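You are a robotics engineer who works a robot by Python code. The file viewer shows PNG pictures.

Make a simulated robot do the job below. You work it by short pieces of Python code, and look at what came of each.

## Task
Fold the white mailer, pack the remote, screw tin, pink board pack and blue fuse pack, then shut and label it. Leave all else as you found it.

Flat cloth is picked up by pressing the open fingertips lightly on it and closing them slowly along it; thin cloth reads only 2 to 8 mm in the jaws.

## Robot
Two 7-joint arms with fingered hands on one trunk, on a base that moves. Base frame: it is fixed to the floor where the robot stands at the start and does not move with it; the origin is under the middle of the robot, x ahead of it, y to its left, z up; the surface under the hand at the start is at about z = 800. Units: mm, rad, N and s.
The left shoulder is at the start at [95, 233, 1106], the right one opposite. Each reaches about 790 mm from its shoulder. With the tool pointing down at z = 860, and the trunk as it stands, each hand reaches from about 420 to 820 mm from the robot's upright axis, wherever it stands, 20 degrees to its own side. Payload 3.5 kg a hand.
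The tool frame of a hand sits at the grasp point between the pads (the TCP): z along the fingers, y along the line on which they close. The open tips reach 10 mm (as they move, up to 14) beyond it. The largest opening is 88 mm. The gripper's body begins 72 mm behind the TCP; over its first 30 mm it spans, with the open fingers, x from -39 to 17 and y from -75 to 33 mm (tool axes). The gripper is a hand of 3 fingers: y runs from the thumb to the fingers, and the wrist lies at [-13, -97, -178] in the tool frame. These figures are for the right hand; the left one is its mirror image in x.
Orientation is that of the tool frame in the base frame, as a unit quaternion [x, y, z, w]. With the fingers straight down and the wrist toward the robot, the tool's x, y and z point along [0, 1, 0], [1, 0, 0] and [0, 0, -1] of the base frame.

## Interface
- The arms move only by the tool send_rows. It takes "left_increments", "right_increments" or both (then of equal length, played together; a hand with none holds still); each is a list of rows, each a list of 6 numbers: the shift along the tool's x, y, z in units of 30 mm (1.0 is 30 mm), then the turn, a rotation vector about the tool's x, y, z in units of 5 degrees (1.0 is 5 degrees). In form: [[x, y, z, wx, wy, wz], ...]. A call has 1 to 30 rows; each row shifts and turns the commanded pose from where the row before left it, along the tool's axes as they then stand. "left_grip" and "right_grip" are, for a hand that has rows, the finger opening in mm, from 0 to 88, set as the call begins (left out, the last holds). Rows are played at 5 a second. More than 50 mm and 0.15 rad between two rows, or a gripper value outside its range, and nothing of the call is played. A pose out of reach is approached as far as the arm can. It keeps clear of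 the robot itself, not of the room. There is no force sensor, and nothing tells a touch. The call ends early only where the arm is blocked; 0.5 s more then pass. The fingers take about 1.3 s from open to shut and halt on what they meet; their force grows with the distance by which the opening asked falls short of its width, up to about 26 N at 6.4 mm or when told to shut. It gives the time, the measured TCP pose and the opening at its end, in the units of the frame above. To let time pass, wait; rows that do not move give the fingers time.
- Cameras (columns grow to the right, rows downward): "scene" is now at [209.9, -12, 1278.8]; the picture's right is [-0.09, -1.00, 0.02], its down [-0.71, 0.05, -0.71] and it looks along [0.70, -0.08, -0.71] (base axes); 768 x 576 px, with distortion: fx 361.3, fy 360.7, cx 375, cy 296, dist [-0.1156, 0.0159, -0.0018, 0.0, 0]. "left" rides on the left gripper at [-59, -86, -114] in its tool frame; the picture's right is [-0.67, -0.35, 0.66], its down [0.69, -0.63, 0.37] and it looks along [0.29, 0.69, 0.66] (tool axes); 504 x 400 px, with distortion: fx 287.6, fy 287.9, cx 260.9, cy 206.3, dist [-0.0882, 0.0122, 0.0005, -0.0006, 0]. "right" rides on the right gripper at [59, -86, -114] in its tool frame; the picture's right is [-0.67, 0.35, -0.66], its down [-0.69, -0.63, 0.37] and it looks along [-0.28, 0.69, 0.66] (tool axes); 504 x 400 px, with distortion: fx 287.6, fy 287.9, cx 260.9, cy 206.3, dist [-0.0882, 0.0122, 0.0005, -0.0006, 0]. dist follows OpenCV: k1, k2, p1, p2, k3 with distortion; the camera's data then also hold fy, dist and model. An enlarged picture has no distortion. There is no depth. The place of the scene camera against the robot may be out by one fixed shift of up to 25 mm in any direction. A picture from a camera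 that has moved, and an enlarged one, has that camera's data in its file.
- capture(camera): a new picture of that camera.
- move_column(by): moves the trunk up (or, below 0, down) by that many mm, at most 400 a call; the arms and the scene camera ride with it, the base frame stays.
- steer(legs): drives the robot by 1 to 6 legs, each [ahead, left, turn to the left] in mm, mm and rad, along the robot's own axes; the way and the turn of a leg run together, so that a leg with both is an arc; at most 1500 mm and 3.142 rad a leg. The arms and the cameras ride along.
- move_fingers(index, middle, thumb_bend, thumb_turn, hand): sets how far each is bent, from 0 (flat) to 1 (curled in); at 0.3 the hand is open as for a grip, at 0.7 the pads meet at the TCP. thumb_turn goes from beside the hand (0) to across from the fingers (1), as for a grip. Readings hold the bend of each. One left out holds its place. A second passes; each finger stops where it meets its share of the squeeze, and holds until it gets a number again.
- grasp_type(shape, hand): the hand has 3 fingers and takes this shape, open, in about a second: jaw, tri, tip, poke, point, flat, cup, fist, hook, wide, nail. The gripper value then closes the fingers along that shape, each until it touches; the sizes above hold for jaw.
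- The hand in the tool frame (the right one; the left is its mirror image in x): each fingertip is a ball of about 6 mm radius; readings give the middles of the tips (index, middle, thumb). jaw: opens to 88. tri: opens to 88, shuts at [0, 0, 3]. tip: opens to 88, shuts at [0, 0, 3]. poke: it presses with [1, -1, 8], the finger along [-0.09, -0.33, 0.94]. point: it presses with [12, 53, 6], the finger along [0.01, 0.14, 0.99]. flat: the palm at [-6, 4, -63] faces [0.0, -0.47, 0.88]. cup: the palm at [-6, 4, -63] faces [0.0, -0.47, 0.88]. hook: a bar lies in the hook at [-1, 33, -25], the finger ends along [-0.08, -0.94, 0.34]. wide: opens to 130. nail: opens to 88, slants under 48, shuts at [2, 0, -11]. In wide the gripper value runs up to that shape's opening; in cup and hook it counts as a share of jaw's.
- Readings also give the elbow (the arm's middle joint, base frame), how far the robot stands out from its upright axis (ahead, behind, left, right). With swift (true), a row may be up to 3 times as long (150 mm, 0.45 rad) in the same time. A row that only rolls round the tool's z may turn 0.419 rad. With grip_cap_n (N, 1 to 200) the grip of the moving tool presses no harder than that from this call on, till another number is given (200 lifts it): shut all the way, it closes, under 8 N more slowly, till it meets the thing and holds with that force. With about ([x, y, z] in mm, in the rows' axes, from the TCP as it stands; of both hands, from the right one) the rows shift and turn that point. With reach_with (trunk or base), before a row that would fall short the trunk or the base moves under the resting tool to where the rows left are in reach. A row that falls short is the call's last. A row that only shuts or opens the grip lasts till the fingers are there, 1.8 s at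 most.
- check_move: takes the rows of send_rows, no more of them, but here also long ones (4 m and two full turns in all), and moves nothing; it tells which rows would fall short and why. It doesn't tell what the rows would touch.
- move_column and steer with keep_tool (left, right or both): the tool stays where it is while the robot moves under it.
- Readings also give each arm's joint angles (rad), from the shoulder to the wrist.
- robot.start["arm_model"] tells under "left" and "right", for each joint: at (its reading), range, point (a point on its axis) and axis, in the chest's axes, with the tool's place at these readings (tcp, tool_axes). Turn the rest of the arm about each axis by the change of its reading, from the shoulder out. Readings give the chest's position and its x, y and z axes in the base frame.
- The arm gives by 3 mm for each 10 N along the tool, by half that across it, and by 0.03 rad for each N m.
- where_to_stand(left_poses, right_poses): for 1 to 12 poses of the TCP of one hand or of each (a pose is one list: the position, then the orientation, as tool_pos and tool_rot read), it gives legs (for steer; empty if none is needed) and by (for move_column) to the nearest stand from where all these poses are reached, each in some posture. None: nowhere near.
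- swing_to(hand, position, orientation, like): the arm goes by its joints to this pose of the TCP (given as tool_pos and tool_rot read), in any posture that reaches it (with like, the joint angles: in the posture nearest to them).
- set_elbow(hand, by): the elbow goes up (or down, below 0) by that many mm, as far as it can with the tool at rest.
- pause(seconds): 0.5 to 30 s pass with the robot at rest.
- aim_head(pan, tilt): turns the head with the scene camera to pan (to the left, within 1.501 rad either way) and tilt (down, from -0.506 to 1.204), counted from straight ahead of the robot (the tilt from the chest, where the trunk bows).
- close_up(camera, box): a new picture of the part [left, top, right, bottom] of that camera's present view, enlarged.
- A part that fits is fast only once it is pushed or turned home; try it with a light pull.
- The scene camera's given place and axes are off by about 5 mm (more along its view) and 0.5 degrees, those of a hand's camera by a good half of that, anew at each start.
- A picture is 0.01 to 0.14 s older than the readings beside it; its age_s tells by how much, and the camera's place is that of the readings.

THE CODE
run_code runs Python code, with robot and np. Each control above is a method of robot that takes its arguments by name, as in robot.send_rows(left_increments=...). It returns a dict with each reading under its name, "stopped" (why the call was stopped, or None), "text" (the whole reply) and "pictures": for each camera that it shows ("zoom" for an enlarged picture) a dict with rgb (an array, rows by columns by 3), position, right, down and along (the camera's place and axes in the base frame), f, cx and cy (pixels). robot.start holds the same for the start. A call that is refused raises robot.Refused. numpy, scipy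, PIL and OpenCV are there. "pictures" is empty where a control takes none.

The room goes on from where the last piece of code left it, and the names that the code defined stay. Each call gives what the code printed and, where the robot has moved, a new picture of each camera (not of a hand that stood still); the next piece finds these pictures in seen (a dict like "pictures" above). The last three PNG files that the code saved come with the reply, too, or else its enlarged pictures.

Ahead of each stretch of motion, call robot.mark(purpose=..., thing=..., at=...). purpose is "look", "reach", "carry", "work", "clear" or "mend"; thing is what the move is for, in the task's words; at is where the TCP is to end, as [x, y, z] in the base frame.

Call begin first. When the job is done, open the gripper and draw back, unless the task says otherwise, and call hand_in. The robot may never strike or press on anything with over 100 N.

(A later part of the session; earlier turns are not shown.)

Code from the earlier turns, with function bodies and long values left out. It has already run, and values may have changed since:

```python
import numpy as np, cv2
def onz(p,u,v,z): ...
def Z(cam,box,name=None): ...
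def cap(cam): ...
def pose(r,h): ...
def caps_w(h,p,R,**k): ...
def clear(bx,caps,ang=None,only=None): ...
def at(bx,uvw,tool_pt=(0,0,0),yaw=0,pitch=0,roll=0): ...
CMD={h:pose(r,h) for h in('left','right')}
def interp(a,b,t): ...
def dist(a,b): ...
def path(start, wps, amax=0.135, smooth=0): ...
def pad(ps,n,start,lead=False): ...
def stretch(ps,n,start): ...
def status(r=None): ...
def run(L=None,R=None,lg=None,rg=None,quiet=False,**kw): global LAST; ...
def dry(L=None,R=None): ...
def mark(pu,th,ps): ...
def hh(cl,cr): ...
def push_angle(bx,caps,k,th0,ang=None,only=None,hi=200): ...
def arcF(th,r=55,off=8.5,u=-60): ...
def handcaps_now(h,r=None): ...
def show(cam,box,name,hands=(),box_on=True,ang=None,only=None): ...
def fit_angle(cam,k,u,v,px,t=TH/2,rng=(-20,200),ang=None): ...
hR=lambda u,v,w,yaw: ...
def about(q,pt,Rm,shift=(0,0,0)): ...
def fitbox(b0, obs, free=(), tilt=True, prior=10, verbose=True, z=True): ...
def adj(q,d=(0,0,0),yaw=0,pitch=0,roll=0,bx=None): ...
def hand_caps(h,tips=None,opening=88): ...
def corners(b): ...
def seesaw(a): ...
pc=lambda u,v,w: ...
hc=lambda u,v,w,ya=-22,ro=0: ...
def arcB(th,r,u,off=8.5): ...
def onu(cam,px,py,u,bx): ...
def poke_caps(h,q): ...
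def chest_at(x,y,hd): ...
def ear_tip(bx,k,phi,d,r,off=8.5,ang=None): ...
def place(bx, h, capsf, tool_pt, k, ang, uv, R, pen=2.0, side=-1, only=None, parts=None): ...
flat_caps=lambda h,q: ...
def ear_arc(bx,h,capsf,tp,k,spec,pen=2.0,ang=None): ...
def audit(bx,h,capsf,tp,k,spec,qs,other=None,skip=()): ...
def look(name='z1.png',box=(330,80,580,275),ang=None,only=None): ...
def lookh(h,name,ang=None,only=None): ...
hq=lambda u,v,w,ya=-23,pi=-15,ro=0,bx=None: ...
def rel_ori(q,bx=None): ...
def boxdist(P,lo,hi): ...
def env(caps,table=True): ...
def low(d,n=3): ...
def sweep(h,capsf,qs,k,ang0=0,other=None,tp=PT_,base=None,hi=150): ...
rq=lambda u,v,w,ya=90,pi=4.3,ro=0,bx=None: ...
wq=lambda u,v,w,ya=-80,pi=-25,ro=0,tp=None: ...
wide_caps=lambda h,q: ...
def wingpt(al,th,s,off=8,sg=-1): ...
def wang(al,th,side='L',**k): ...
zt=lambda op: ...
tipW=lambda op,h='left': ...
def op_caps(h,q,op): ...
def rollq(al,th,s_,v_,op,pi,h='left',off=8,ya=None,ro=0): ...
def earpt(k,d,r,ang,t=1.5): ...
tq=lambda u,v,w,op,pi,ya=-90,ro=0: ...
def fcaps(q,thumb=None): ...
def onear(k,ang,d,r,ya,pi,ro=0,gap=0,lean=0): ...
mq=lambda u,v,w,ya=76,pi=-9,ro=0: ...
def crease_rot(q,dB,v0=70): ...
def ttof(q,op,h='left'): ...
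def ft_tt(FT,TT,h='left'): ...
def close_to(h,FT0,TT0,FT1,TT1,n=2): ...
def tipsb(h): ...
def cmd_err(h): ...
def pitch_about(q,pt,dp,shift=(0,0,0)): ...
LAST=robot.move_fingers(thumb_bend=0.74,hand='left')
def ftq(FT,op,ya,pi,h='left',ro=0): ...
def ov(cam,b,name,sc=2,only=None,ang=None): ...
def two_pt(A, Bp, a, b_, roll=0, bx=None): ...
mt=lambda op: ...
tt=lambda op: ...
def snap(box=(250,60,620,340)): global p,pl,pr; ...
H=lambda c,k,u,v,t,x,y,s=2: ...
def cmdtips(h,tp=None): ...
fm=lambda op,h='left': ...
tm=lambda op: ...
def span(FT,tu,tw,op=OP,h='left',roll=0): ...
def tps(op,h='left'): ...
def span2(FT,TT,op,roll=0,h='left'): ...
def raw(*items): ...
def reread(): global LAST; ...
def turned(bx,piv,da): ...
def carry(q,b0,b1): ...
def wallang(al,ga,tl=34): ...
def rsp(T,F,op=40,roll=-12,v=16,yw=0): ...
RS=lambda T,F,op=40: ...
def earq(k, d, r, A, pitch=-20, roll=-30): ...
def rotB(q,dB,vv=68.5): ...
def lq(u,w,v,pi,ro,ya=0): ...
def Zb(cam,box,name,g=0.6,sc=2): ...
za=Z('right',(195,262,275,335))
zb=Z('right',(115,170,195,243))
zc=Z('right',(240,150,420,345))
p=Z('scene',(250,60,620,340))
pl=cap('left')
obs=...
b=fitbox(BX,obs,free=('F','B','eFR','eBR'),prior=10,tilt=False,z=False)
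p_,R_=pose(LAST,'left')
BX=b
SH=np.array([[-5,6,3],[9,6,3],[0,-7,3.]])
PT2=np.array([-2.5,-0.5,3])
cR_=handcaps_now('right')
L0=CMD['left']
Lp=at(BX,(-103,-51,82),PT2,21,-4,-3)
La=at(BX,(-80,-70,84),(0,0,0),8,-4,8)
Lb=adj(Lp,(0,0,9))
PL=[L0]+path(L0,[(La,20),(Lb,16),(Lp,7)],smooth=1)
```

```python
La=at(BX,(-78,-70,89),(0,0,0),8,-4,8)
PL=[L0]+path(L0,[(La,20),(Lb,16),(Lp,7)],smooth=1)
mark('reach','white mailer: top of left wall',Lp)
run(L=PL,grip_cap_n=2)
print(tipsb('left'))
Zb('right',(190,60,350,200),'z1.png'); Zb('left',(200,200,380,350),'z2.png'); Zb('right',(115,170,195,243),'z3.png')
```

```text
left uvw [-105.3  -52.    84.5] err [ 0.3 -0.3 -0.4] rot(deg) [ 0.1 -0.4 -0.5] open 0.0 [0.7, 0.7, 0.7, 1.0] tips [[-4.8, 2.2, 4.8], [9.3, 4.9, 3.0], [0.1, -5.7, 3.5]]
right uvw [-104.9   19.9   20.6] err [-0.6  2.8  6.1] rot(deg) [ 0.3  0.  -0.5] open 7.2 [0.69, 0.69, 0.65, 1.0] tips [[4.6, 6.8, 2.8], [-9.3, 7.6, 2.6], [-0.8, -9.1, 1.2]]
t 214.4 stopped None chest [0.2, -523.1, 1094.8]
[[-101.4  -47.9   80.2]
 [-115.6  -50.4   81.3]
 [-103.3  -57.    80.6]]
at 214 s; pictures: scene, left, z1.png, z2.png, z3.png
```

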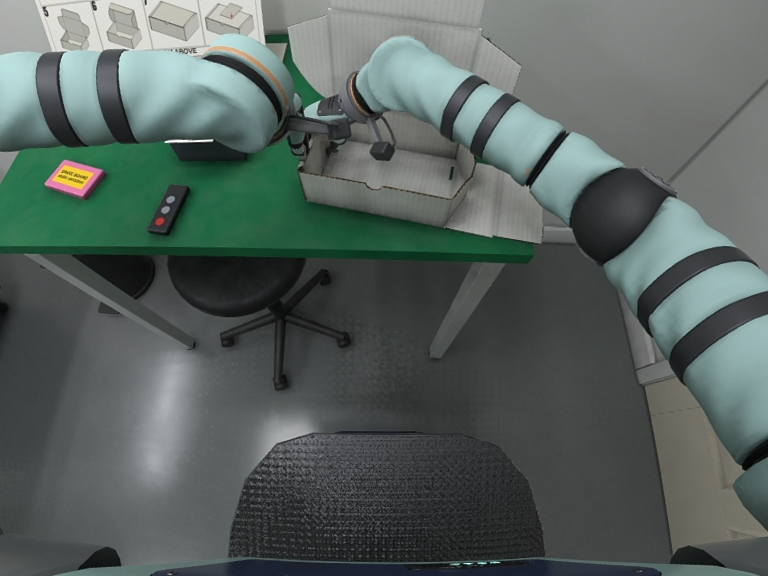

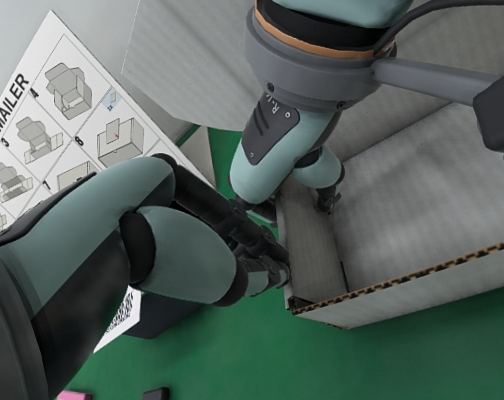

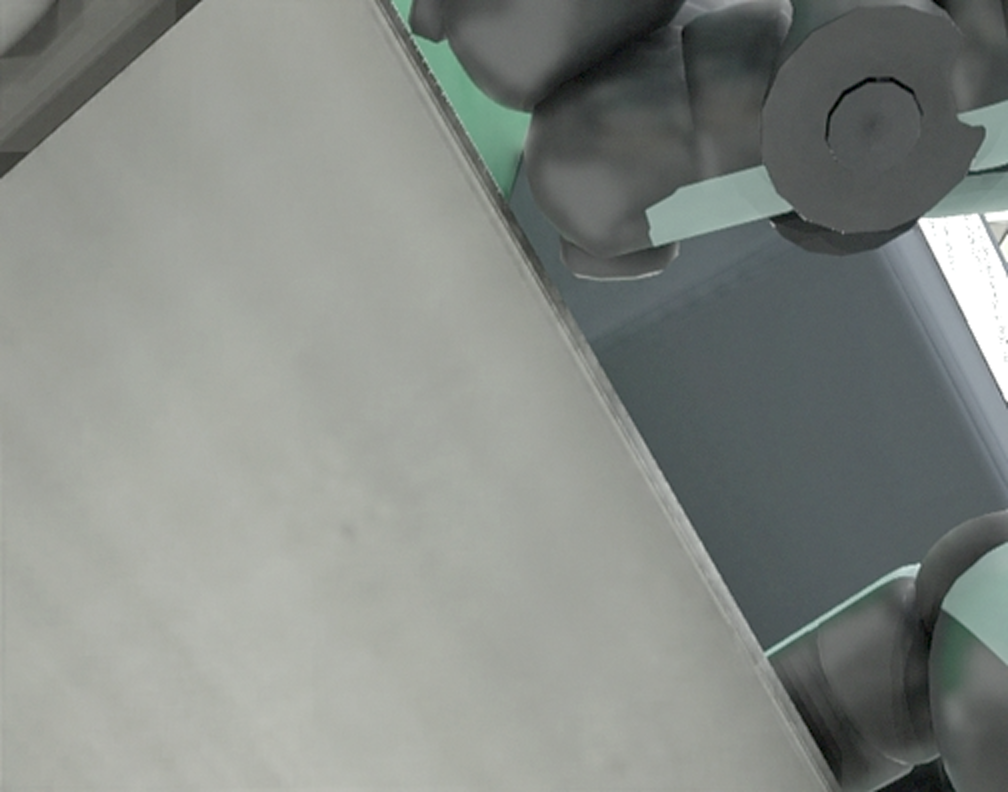

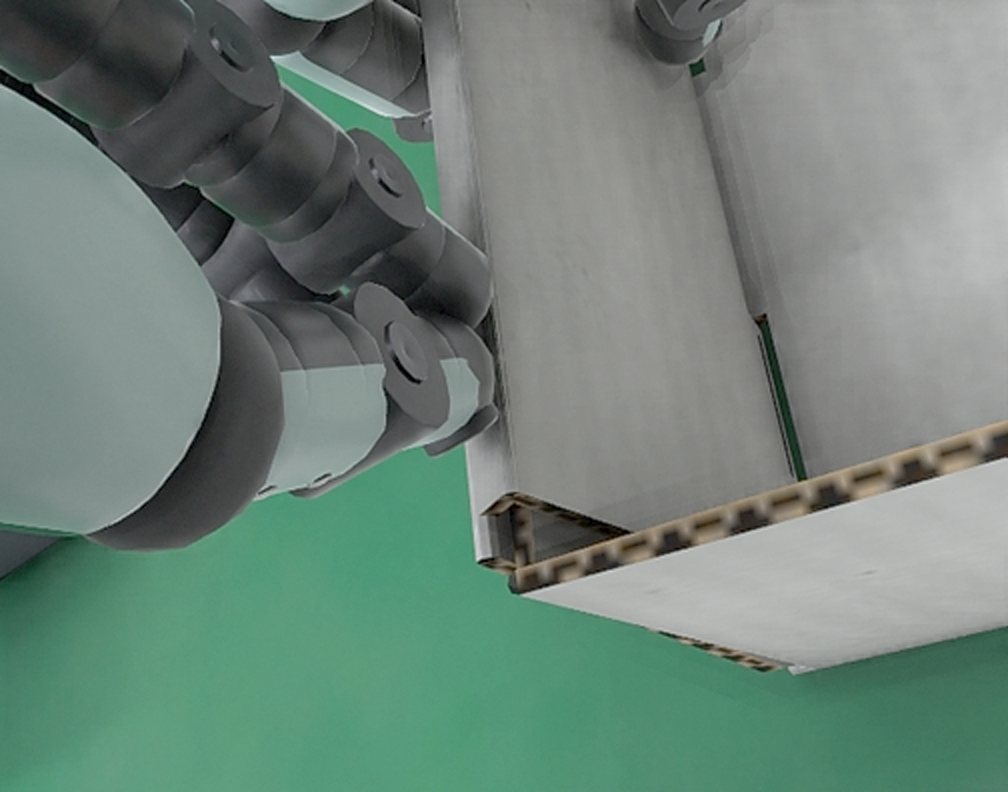

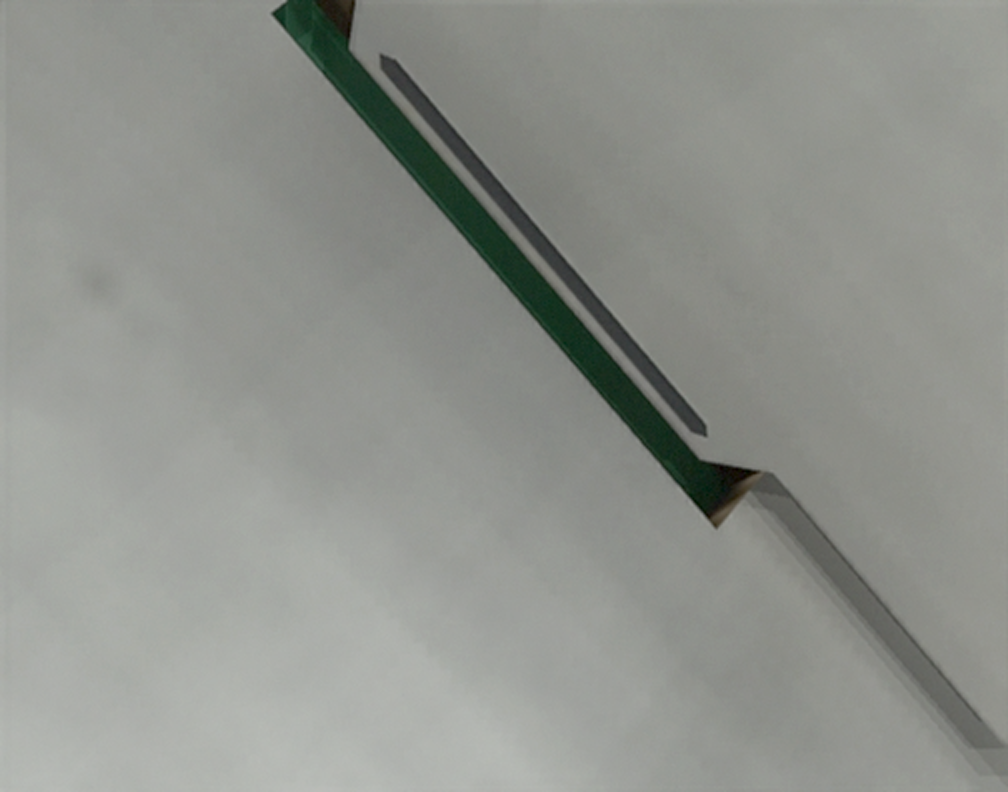

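```python
status()
print(BX.o,BX.hd,BX.ang)
print(CMD)
import inspect
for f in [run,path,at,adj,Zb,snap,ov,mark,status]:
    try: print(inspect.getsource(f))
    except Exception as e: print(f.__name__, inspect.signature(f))
raw(('scene',1.5),('left',2),('right',2))
```

```text
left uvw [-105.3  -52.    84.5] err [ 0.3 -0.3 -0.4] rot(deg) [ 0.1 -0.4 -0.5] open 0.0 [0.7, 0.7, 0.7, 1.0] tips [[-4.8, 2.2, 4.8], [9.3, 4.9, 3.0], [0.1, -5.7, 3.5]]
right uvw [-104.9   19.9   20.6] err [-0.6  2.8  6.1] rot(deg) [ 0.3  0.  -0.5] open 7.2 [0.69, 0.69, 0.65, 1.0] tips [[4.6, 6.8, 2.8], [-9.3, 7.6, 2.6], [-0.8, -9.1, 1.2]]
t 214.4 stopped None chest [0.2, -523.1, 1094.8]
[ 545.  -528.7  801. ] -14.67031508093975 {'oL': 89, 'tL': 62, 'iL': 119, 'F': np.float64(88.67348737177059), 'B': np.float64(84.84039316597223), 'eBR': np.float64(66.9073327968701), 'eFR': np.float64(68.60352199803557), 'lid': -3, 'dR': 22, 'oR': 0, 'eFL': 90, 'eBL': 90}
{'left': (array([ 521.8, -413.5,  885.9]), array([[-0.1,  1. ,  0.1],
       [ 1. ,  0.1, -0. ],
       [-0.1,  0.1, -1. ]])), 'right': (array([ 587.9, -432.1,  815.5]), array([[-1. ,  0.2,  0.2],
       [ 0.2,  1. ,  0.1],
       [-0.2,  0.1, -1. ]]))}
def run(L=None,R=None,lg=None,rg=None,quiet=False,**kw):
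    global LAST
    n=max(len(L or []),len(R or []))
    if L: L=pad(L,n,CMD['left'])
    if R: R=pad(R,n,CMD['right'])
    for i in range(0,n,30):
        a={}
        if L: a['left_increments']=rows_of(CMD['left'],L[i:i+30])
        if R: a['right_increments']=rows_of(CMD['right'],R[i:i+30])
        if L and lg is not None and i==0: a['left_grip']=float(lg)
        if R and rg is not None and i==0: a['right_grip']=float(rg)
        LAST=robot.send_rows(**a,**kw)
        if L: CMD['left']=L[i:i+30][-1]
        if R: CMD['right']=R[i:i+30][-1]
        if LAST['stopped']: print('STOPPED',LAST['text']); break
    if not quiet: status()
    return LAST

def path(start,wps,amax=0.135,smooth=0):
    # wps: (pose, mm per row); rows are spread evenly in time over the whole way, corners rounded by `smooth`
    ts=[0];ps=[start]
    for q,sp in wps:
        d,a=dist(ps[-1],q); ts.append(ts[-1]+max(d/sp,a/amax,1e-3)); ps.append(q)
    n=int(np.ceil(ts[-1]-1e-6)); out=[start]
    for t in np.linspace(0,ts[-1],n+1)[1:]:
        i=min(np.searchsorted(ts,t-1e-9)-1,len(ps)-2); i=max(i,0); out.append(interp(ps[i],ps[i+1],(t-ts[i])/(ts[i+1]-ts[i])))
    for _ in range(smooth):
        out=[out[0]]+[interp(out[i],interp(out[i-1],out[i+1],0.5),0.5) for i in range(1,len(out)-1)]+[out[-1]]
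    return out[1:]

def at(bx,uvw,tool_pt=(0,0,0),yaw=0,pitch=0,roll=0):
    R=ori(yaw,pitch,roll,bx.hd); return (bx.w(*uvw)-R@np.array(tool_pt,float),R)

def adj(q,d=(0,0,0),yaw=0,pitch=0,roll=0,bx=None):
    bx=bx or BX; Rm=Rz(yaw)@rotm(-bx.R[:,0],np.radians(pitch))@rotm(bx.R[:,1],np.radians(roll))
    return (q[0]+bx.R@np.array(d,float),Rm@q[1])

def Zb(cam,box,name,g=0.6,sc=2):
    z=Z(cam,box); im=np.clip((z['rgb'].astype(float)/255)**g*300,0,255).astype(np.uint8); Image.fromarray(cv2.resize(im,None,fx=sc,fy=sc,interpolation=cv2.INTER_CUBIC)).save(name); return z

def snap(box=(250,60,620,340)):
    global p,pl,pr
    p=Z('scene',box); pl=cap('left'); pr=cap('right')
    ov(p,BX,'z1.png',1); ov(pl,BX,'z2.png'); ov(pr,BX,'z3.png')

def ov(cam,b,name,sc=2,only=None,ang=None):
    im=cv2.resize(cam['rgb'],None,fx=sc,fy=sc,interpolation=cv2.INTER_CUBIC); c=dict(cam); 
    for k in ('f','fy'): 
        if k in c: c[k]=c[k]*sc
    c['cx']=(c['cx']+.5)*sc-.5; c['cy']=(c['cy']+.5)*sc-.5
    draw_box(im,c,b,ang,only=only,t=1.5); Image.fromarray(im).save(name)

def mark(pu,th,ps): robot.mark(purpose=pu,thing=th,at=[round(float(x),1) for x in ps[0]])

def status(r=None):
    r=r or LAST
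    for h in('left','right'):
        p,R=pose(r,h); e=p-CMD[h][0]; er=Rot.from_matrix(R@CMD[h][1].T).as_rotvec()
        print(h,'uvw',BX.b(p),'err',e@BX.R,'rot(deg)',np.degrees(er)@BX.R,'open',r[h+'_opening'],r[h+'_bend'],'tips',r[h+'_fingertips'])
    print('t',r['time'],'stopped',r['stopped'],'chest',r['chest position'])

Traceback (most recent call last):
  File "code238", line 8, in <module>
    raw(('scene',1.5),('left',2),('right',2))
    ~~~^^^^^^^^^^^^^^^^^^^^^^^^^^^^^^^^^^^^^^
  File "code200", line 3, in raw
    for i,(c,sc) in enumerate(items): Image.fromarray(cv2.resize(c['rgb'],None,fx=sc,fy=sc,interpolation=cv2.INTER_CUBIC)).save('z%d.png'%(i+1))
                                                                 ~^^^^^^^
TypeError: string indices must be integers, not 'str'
at 214 s; pictures: none, as the robot has not moved
```

```python
p=Z('scene',(250,60,620,340)); pl=cap('left'); pr=cap('right')
raw((p,1),(pl,2),(pr,2))
print(Lp[0],BX.b(Lp[0]))
print(LAST['text'])
```

```text
[ 521.8 -413.5  885.9] [-105.6  -51.7   84.9]
time: 214.4
left_tool_pos: [521.4, -413.7, 885.5]
left_tool_rot: [0.67, 0.741, 0.006, 0.045]
left_opening: 0.0
left_shape: wide
left_bend: [0.7, 0.7, 0.7, 1.0]
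left_fingertips: [[-4.8, 2.2, 4.8], [9.3, 4.9, 3.0], [0.1, -5.7, 3.5]]
left_joint angles: [1.634, 0.997, -1.456, 2.0, 1.265, -1.541, 2.128]
left_elbow: [324.6, -134.9, 1118.6]
right_tool_pos: [590.8, -432.3, 821.6]
right_tool_rot: [0.109, 0.988, 0.06, 0.096]
right_opening: 7.2
right_shape: jaw
right_bend: [0.69, 0.69, 0.65, 1.0]
right_fingertips: [[4.6, 6.8, 2.8], [-9.3, 7.6, 2.6], [-0.8, -9.1, 1.2]]
right_joint angles: [1.367, 0.267, -0.911, 0.983, 1.6, -1.0, -0.401]
right_elbow: [337.3, -748.0, 989.8]
left joints allow a turn about the tool's z of: [2.967, -0.698]
trunk travel left (down, up): [-175.0, 280.0]
robot x, y, heading: [-35.9, -523.6, -0.01]
stands out: [643.0, 260.0, 459.0, 305.0]
chest position: [0.2, -523.1, 1094.8]
chest axes: [[0.9783, -0.0144, -0.2065], [0.0147, 0.9999, -0.0002], [0.2065, -0.0029, 0.9784]]
head pan, tilt: [0.002, 0.951]
at 214 s; pictures: z1.png, z2.png, z3.png
```

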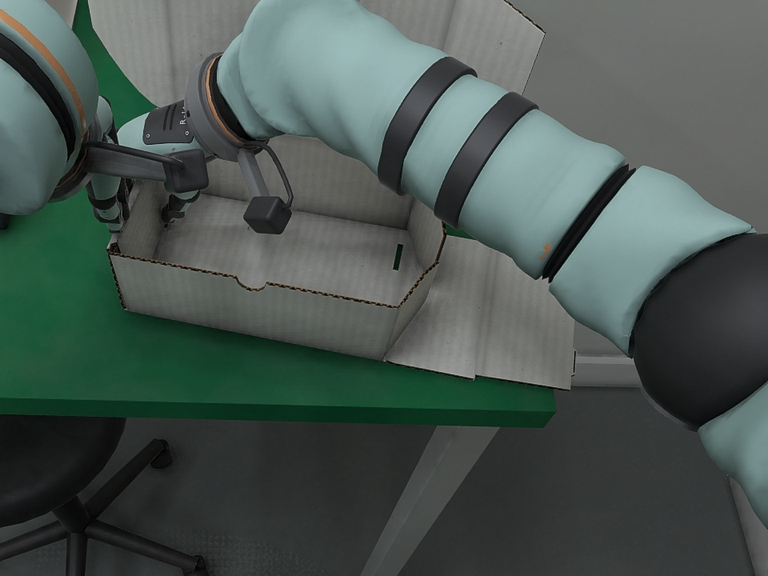

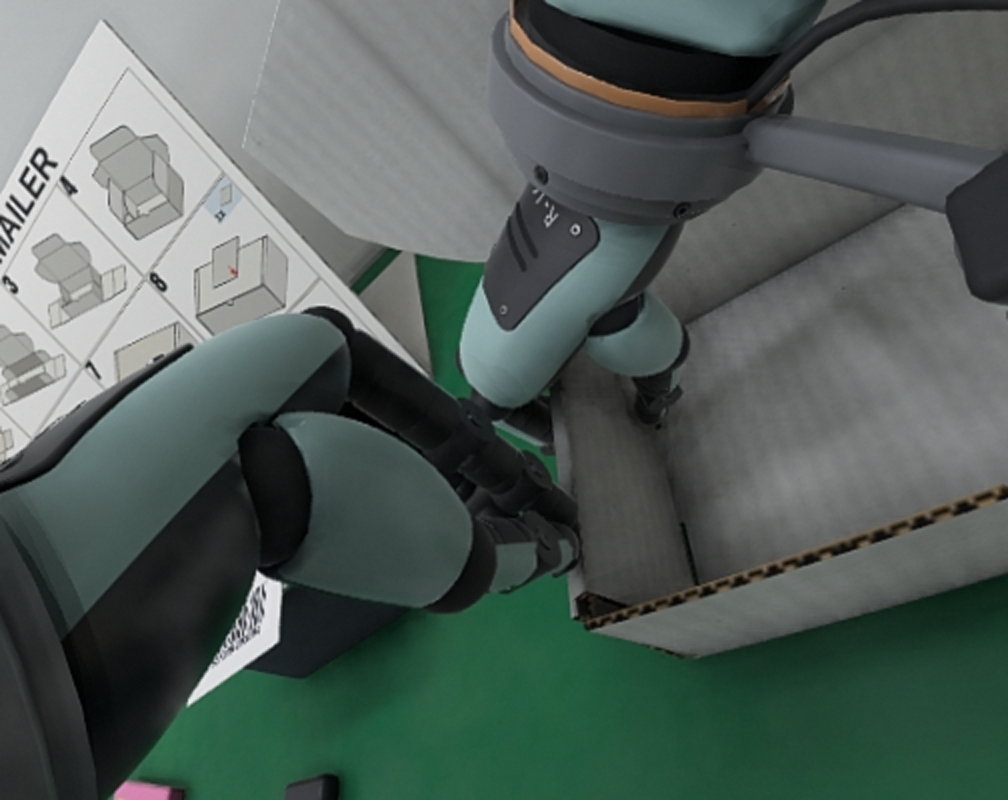

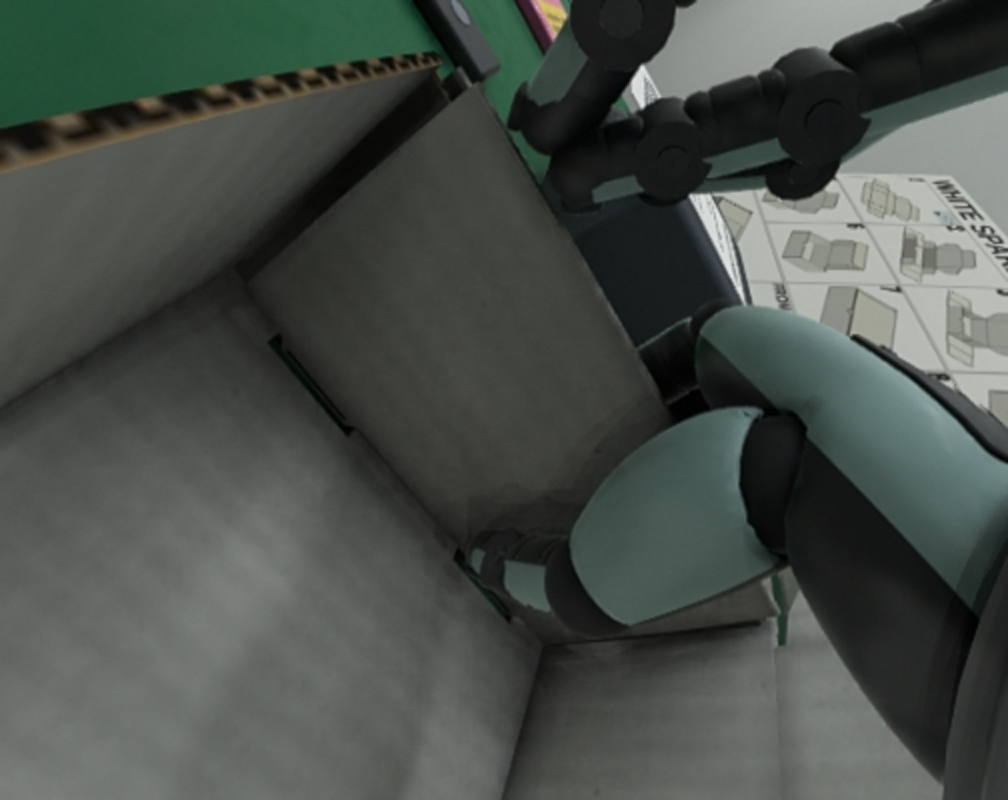

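```python
Lq=adj(Lp,(0,0,-12))
mark('work','mailer left inner wall',Lq)
r=run(L=path(CMD['left'],[(Lq,3)]),grip_cap_n=200)
print(r['text'][:300])
Zb('right',(115,150,215,240),'z1.png',sc=1); Zb('right',(195,252,285,335),'z2.png',sc=1); Zb('left',(200,200,380,350),'z3.png',sc=1)
```

```text
left uvw [-104.2  -51.3   77.5] err [1.4 0.4 4.6] rot(deg) [ 0.2 -0.3 -0.5] open 0.0 [0.73, 0.71, 0.72, 1.0] tips [[-3.5, -3.7, 0.8], [10.4, 2.7, 1.5], [1.9, 7.1, -2.2]]
right uvw [-104.7   19.8   18.9] err [-0.4  2.7  4.4] rot(deg) [ 0.5  0.1 -0.5] open 7.2 [0.68, 0.68, 0.65, 1.0] tips [[5.0, 8.2, 3.8], [-9.3, 7.6, 2.6], [-0.8, -9.1, 1.2]]
t 215.7 stopped None chest [-0.6, -522.7, 1095.8]
time: 215.7
left_tool_pos: [521.8, -414.9, 878.5]
left_tool_rot: [0.67, 0.741, 0.007, 0.045]
left_opening: 0.0
left_shape: wide
left_bend: [0.73, 0.71, 0.72, 1.0]
left_fingertips: [[-3.5, -3.7, 0.8], [10.4, 2.7, 1.5], [1.9, 7.1, -2.2]]
left_joint angles: [1.616, 0.99, -1.459, 1.997, 1.237, -1.532, 2
at 216 s; pictures: scene, left, z1.png, z2.png, z3.png
```

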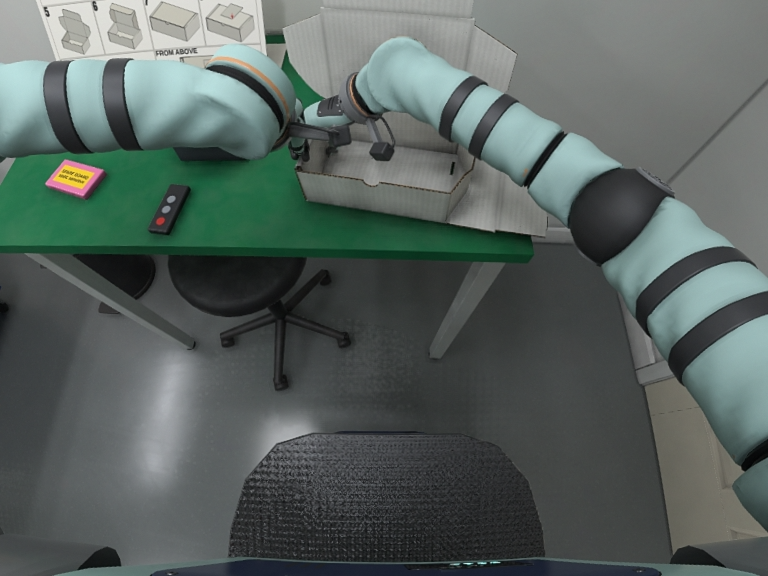

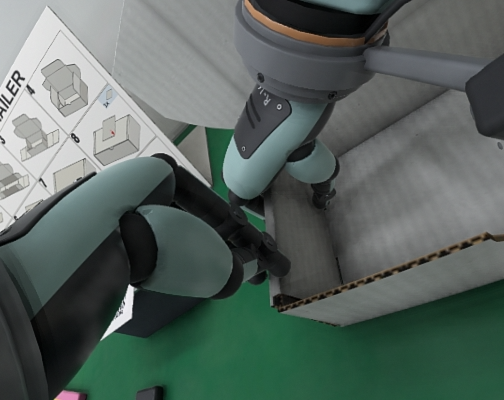

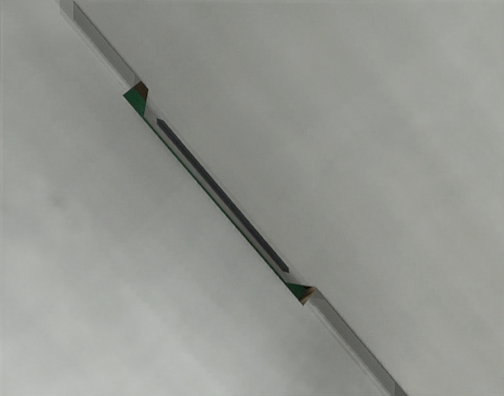

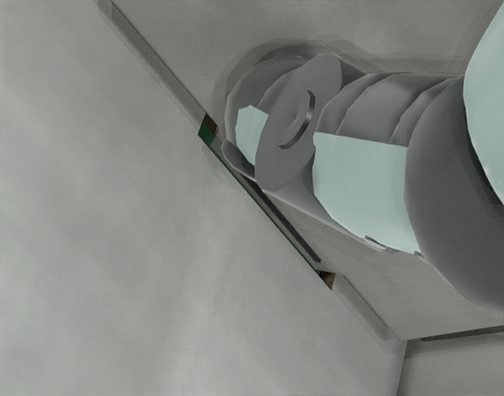

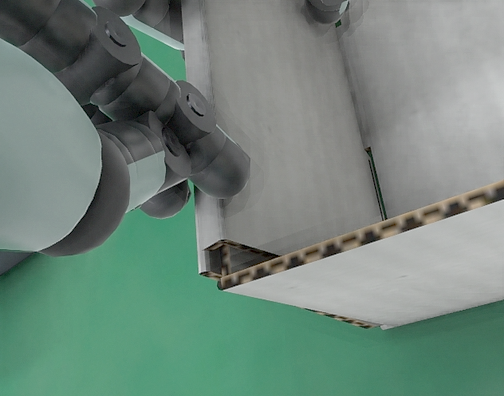

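```python
print(r['text'])
print(tipsb('left'),tipsb('right'))
Zb('right',(130,160,190,225),'z1.png',sc=2); Zb('right',(200,10,340,130),'z2.png',sc=2); Zb('left',(240,230,320,320),'z3.png',sc=2)
```

```text
time: 215.7
left_tool_pos: [521.8, -414.9, 878.5]
left_tool_rot: [0.67, 0.741, 0.007, 0.045]
left_opening: 0.0
left_shape: wide
left_bend: [0.73, 0.71, 0.72, 1.0]
left_fingertips: [[-3.5, -3.7, 0.8], [10.4, 2.7, 1.5], [1.9, 7.1, -2.2]]
left_joint angles: [1.616, 0.99, -1.459, 1.997, 1.237, -1.532, 2.133]
left_elbow: [322.6, -132.9, 1114.5]
right_tool_pos: [590.7, -432.4, 819.9]
right_tool_rot: [0.109, 0.987, 0.06, 0.098]
right_opening: 7.2
right_shape: jaw
right_bend: [0.68, 0.68, 0.65, 1.0]
right_fingertips: [[5.0, 8.2, 3.8], [-9.3, 7.6, 2.6], [-0.8, -9.1, 1.2]]
right_joint angles: [1.367, 0.26, -0.909, 0.969, 1.604, -0.998, -0.415]
right_elbow: [337.0, -742.2, 988.1]
left joints allow a turn about the tool's z of: [0.873, -0.698]
trunk travel left (down, up): [-175.0, 280.0]
robot x, y, heading: [-35.9, -523.5, -0.01]
stands out: [643.0, 260.0, 459.0, 304.0]
chest position: [-0.6, -522.7, 1095.8]
chest axes: [[0.9786, -0.0144, -0.2051], [0.0146, 0.9999, -0.0004], [0.2051, -0.0027, 0.9787]]
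head pan, tilt: [0.002, 0.951]
[[ -99.6  -53.5   76.6]
 [-114.9  -52.2   75.6]
 [-108.6  -45.5   80.1]] [[-113.3   15.1   15.4]
 [-112.8   29.    19.1]
 [ -95.9   21.2   16.6]]
at 216 s; pictures: z1.png, z2.png, z3.png
```

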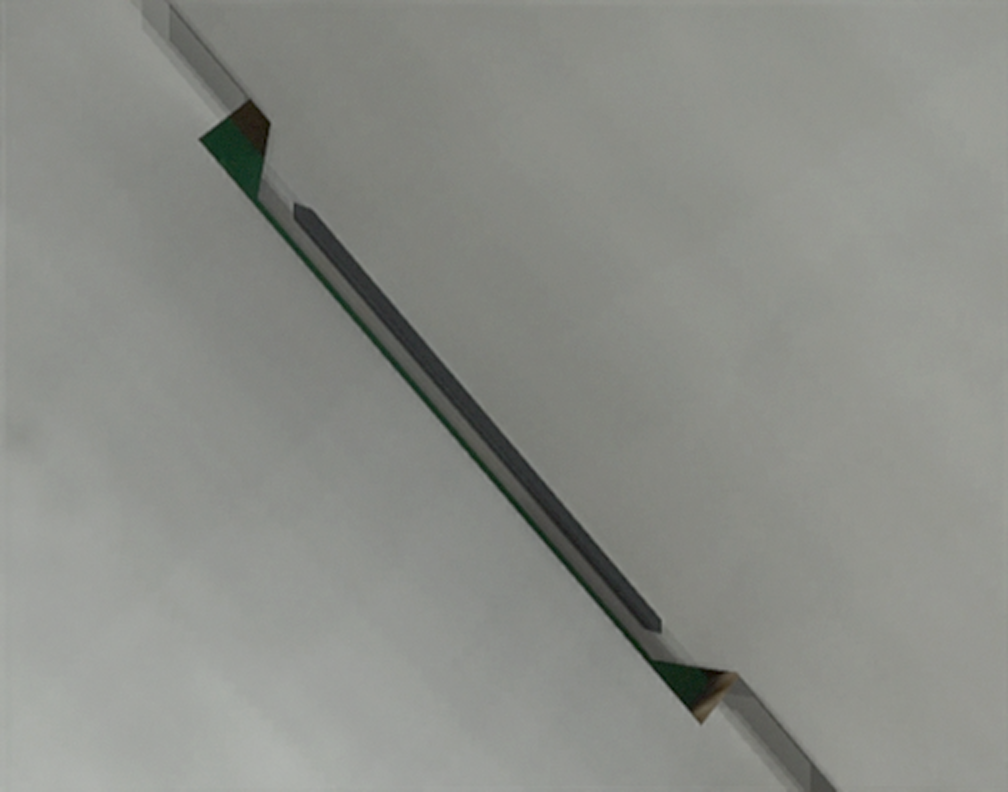

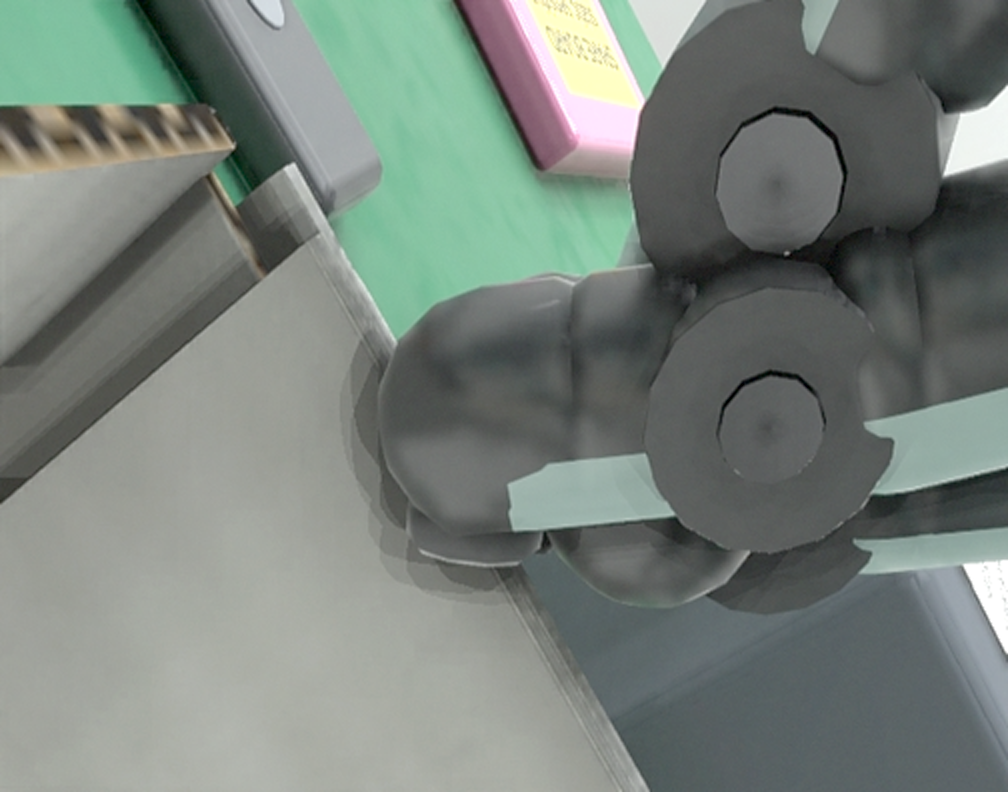

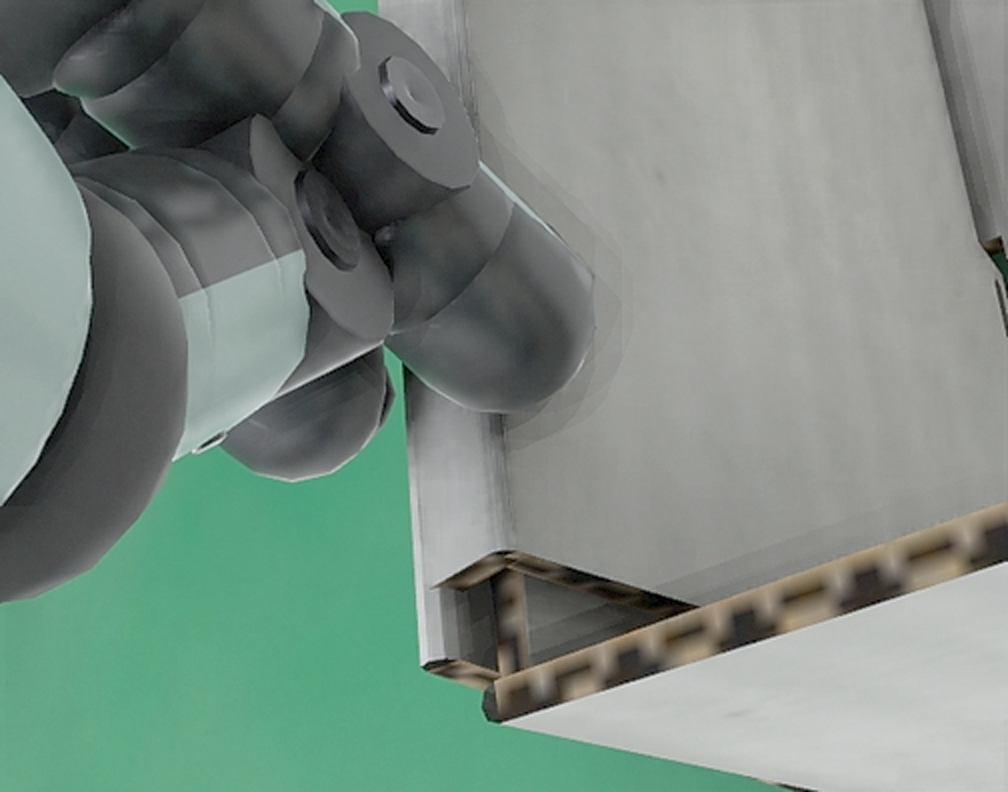

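```python
zr=Zb('right',(130,160,190,225),'z1.png',sc=2); zl=Zb('left',(315,235,365,305),'z2.png',sc=2)
print(BX.b(zr['position']),BX.b(zl['position']))
```

```text
[ -2.2 -54.5 107.5] [ -22.4 -121.1  190.1]
at 216 s; pictures: z1.png, z2.png
```

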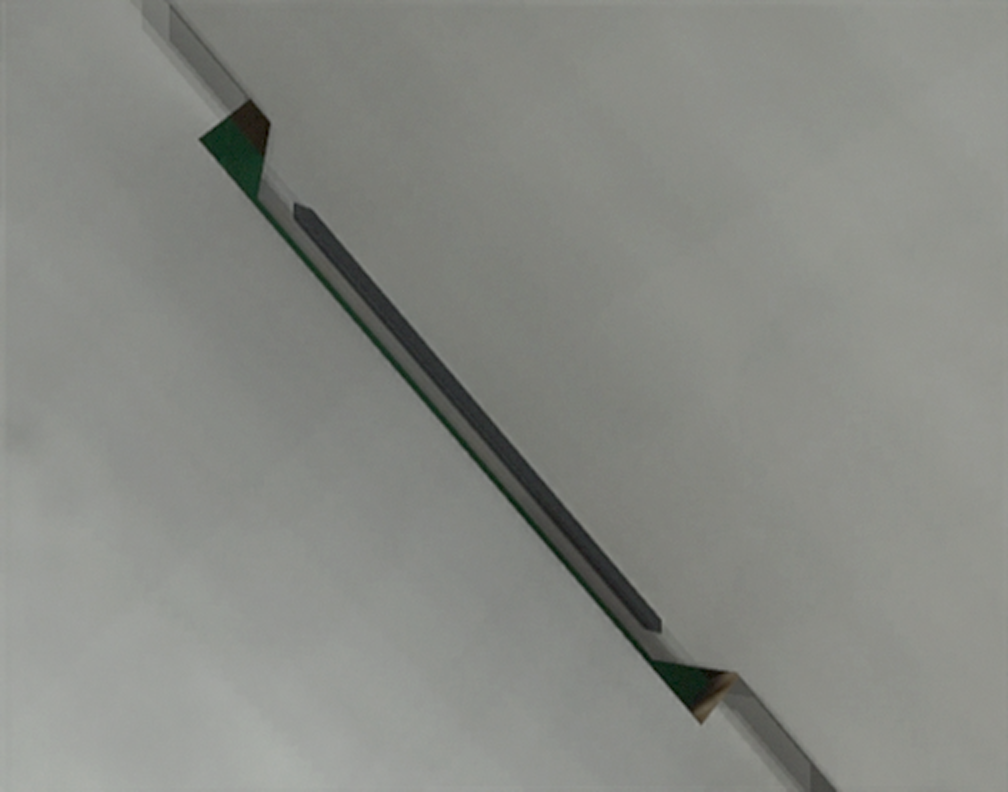

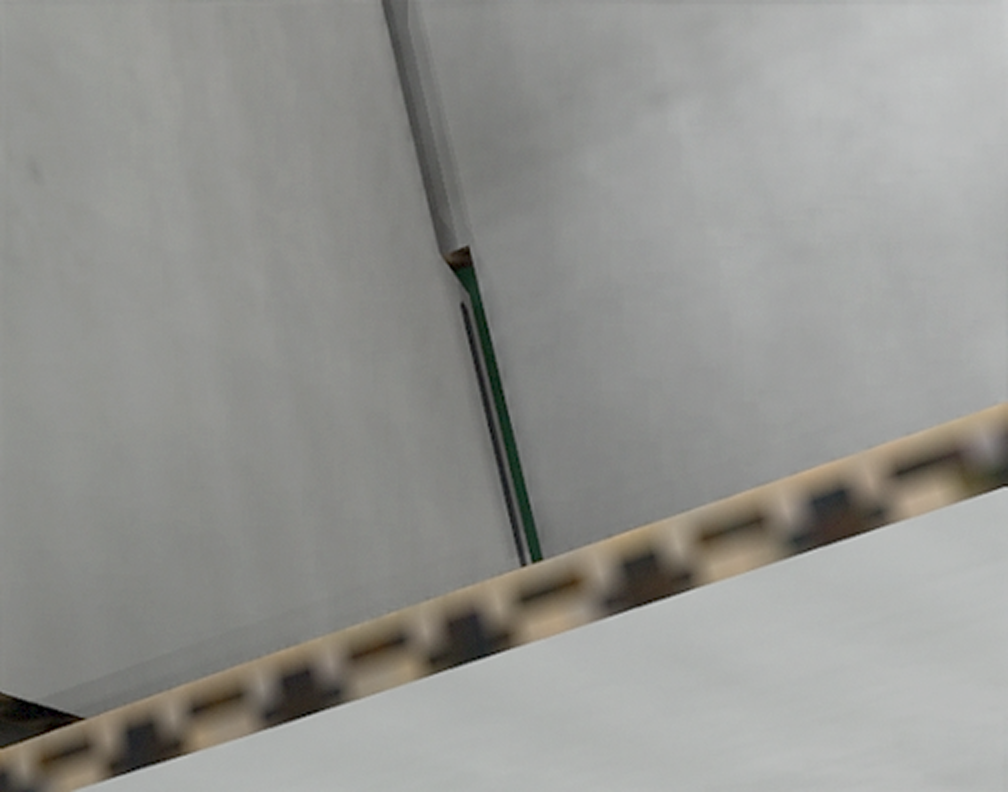

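```python
def ob(c,x,y,w=3,s=2): return BX.b(onz(c,(x+.5)/s-.5,(y+.5)/s-.5,BX.o[2]+w))
for n,xy in dict(near1=(200,138),near2=(702,722),wall1=(250,98),wall2=(735,673),tab1=(257,195),tab2=(652,661)).items(): print('R',n,ob(zr,*xy))
for n,xy in dict(near1=(469,246),near2=(543,560),wall1=(440,253),wall2=(384,0),tab1=(470,293),tab2=(530,564)).items(): print('L',n,ob(zl,*xy))
```

```text
R near1 [-97.1 -50.4   3. ]
R near2 [-97.4 -21.2   3. ]
R wall1 [-100.3  -50.5    3. ]
R wall2 [-100.5  -21.5    3. ]
R tab1 [-97.4 -47.6   3. ]
R tab2 [-97.5 -24.4   3. ]
L near1 [-98.4 -23.7   3. ]
L near2 [-98.2 -45.8   3. ]
L wall1 [-100.5  -23.4    3. ]
L wall2 [-100.6   -3.2    3. ]
L tab1 [-99.1 -26.9   3. ]
L tab2 [-99.1 -45.8   3. ]
at 216 s; pictures: none, as the robot has not moved
```

```python
Lq=adj(Lp,(0,0,-18))
mark('work','mailer left inner wall',Lq)
r=run(L=path(CMD['left'],[(Lq,3)]))
print(tipsb('left'),tipsb('right'))
print([k for k in r.keys() if 'left' not in k and 'right' not in k])
zr=Zb('right',(130,160,190,225),'z1.png',sc=2); zr2=Zb('right',(215,262,275,327),'z2.png',sc=2);zl=Zb('left',(240,200,380,330),'z3.png',sc=2)
```

```text
left uvw [-105.9  -52.8   74.9] err [-0.3 -1.1  8. ] rot(deg) [ 0.7 -0.3 -0.3] open 0.0 [0.73, 0.71, 0.73, 1.0] tips [[-5.2, -3.8, 0.7], [10.4, 3.5, 2.4], [2.8, 10.7, -4.3]]
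right uvw [-104.6   19.6   19.1] err [-0.3  2.6  4.6] rot(deg) [ 0.5  0.1 -0.5] open 6.0 [0.68, 0.68, 0.66, 1.0] tips [[5.0, 8.2, 3.8], [-9.3, 7.6, 2.6], [-0.7, -9.2, 2.1]]
t 216.6 stopped None chest [-1.8, -521.1, 1094.0]
[[ -99.7  -54.4   74.2]
 [-116.8  -52.9   72.2]
 [-112.4  -44.2   79.9]] [[-113.1   15.    15.6]
 [-112.7   28.9   19.3]
 [ -95.8   21.1   15.9]]
['stopped', 'text', 'time', 'robot x, y, heading', 'stands out', 'chest position', 'chest axes', 'head pan, tilt', 'pictures']
at 217 s; pictures: scene, z1.png, z2.png, z3.png
```

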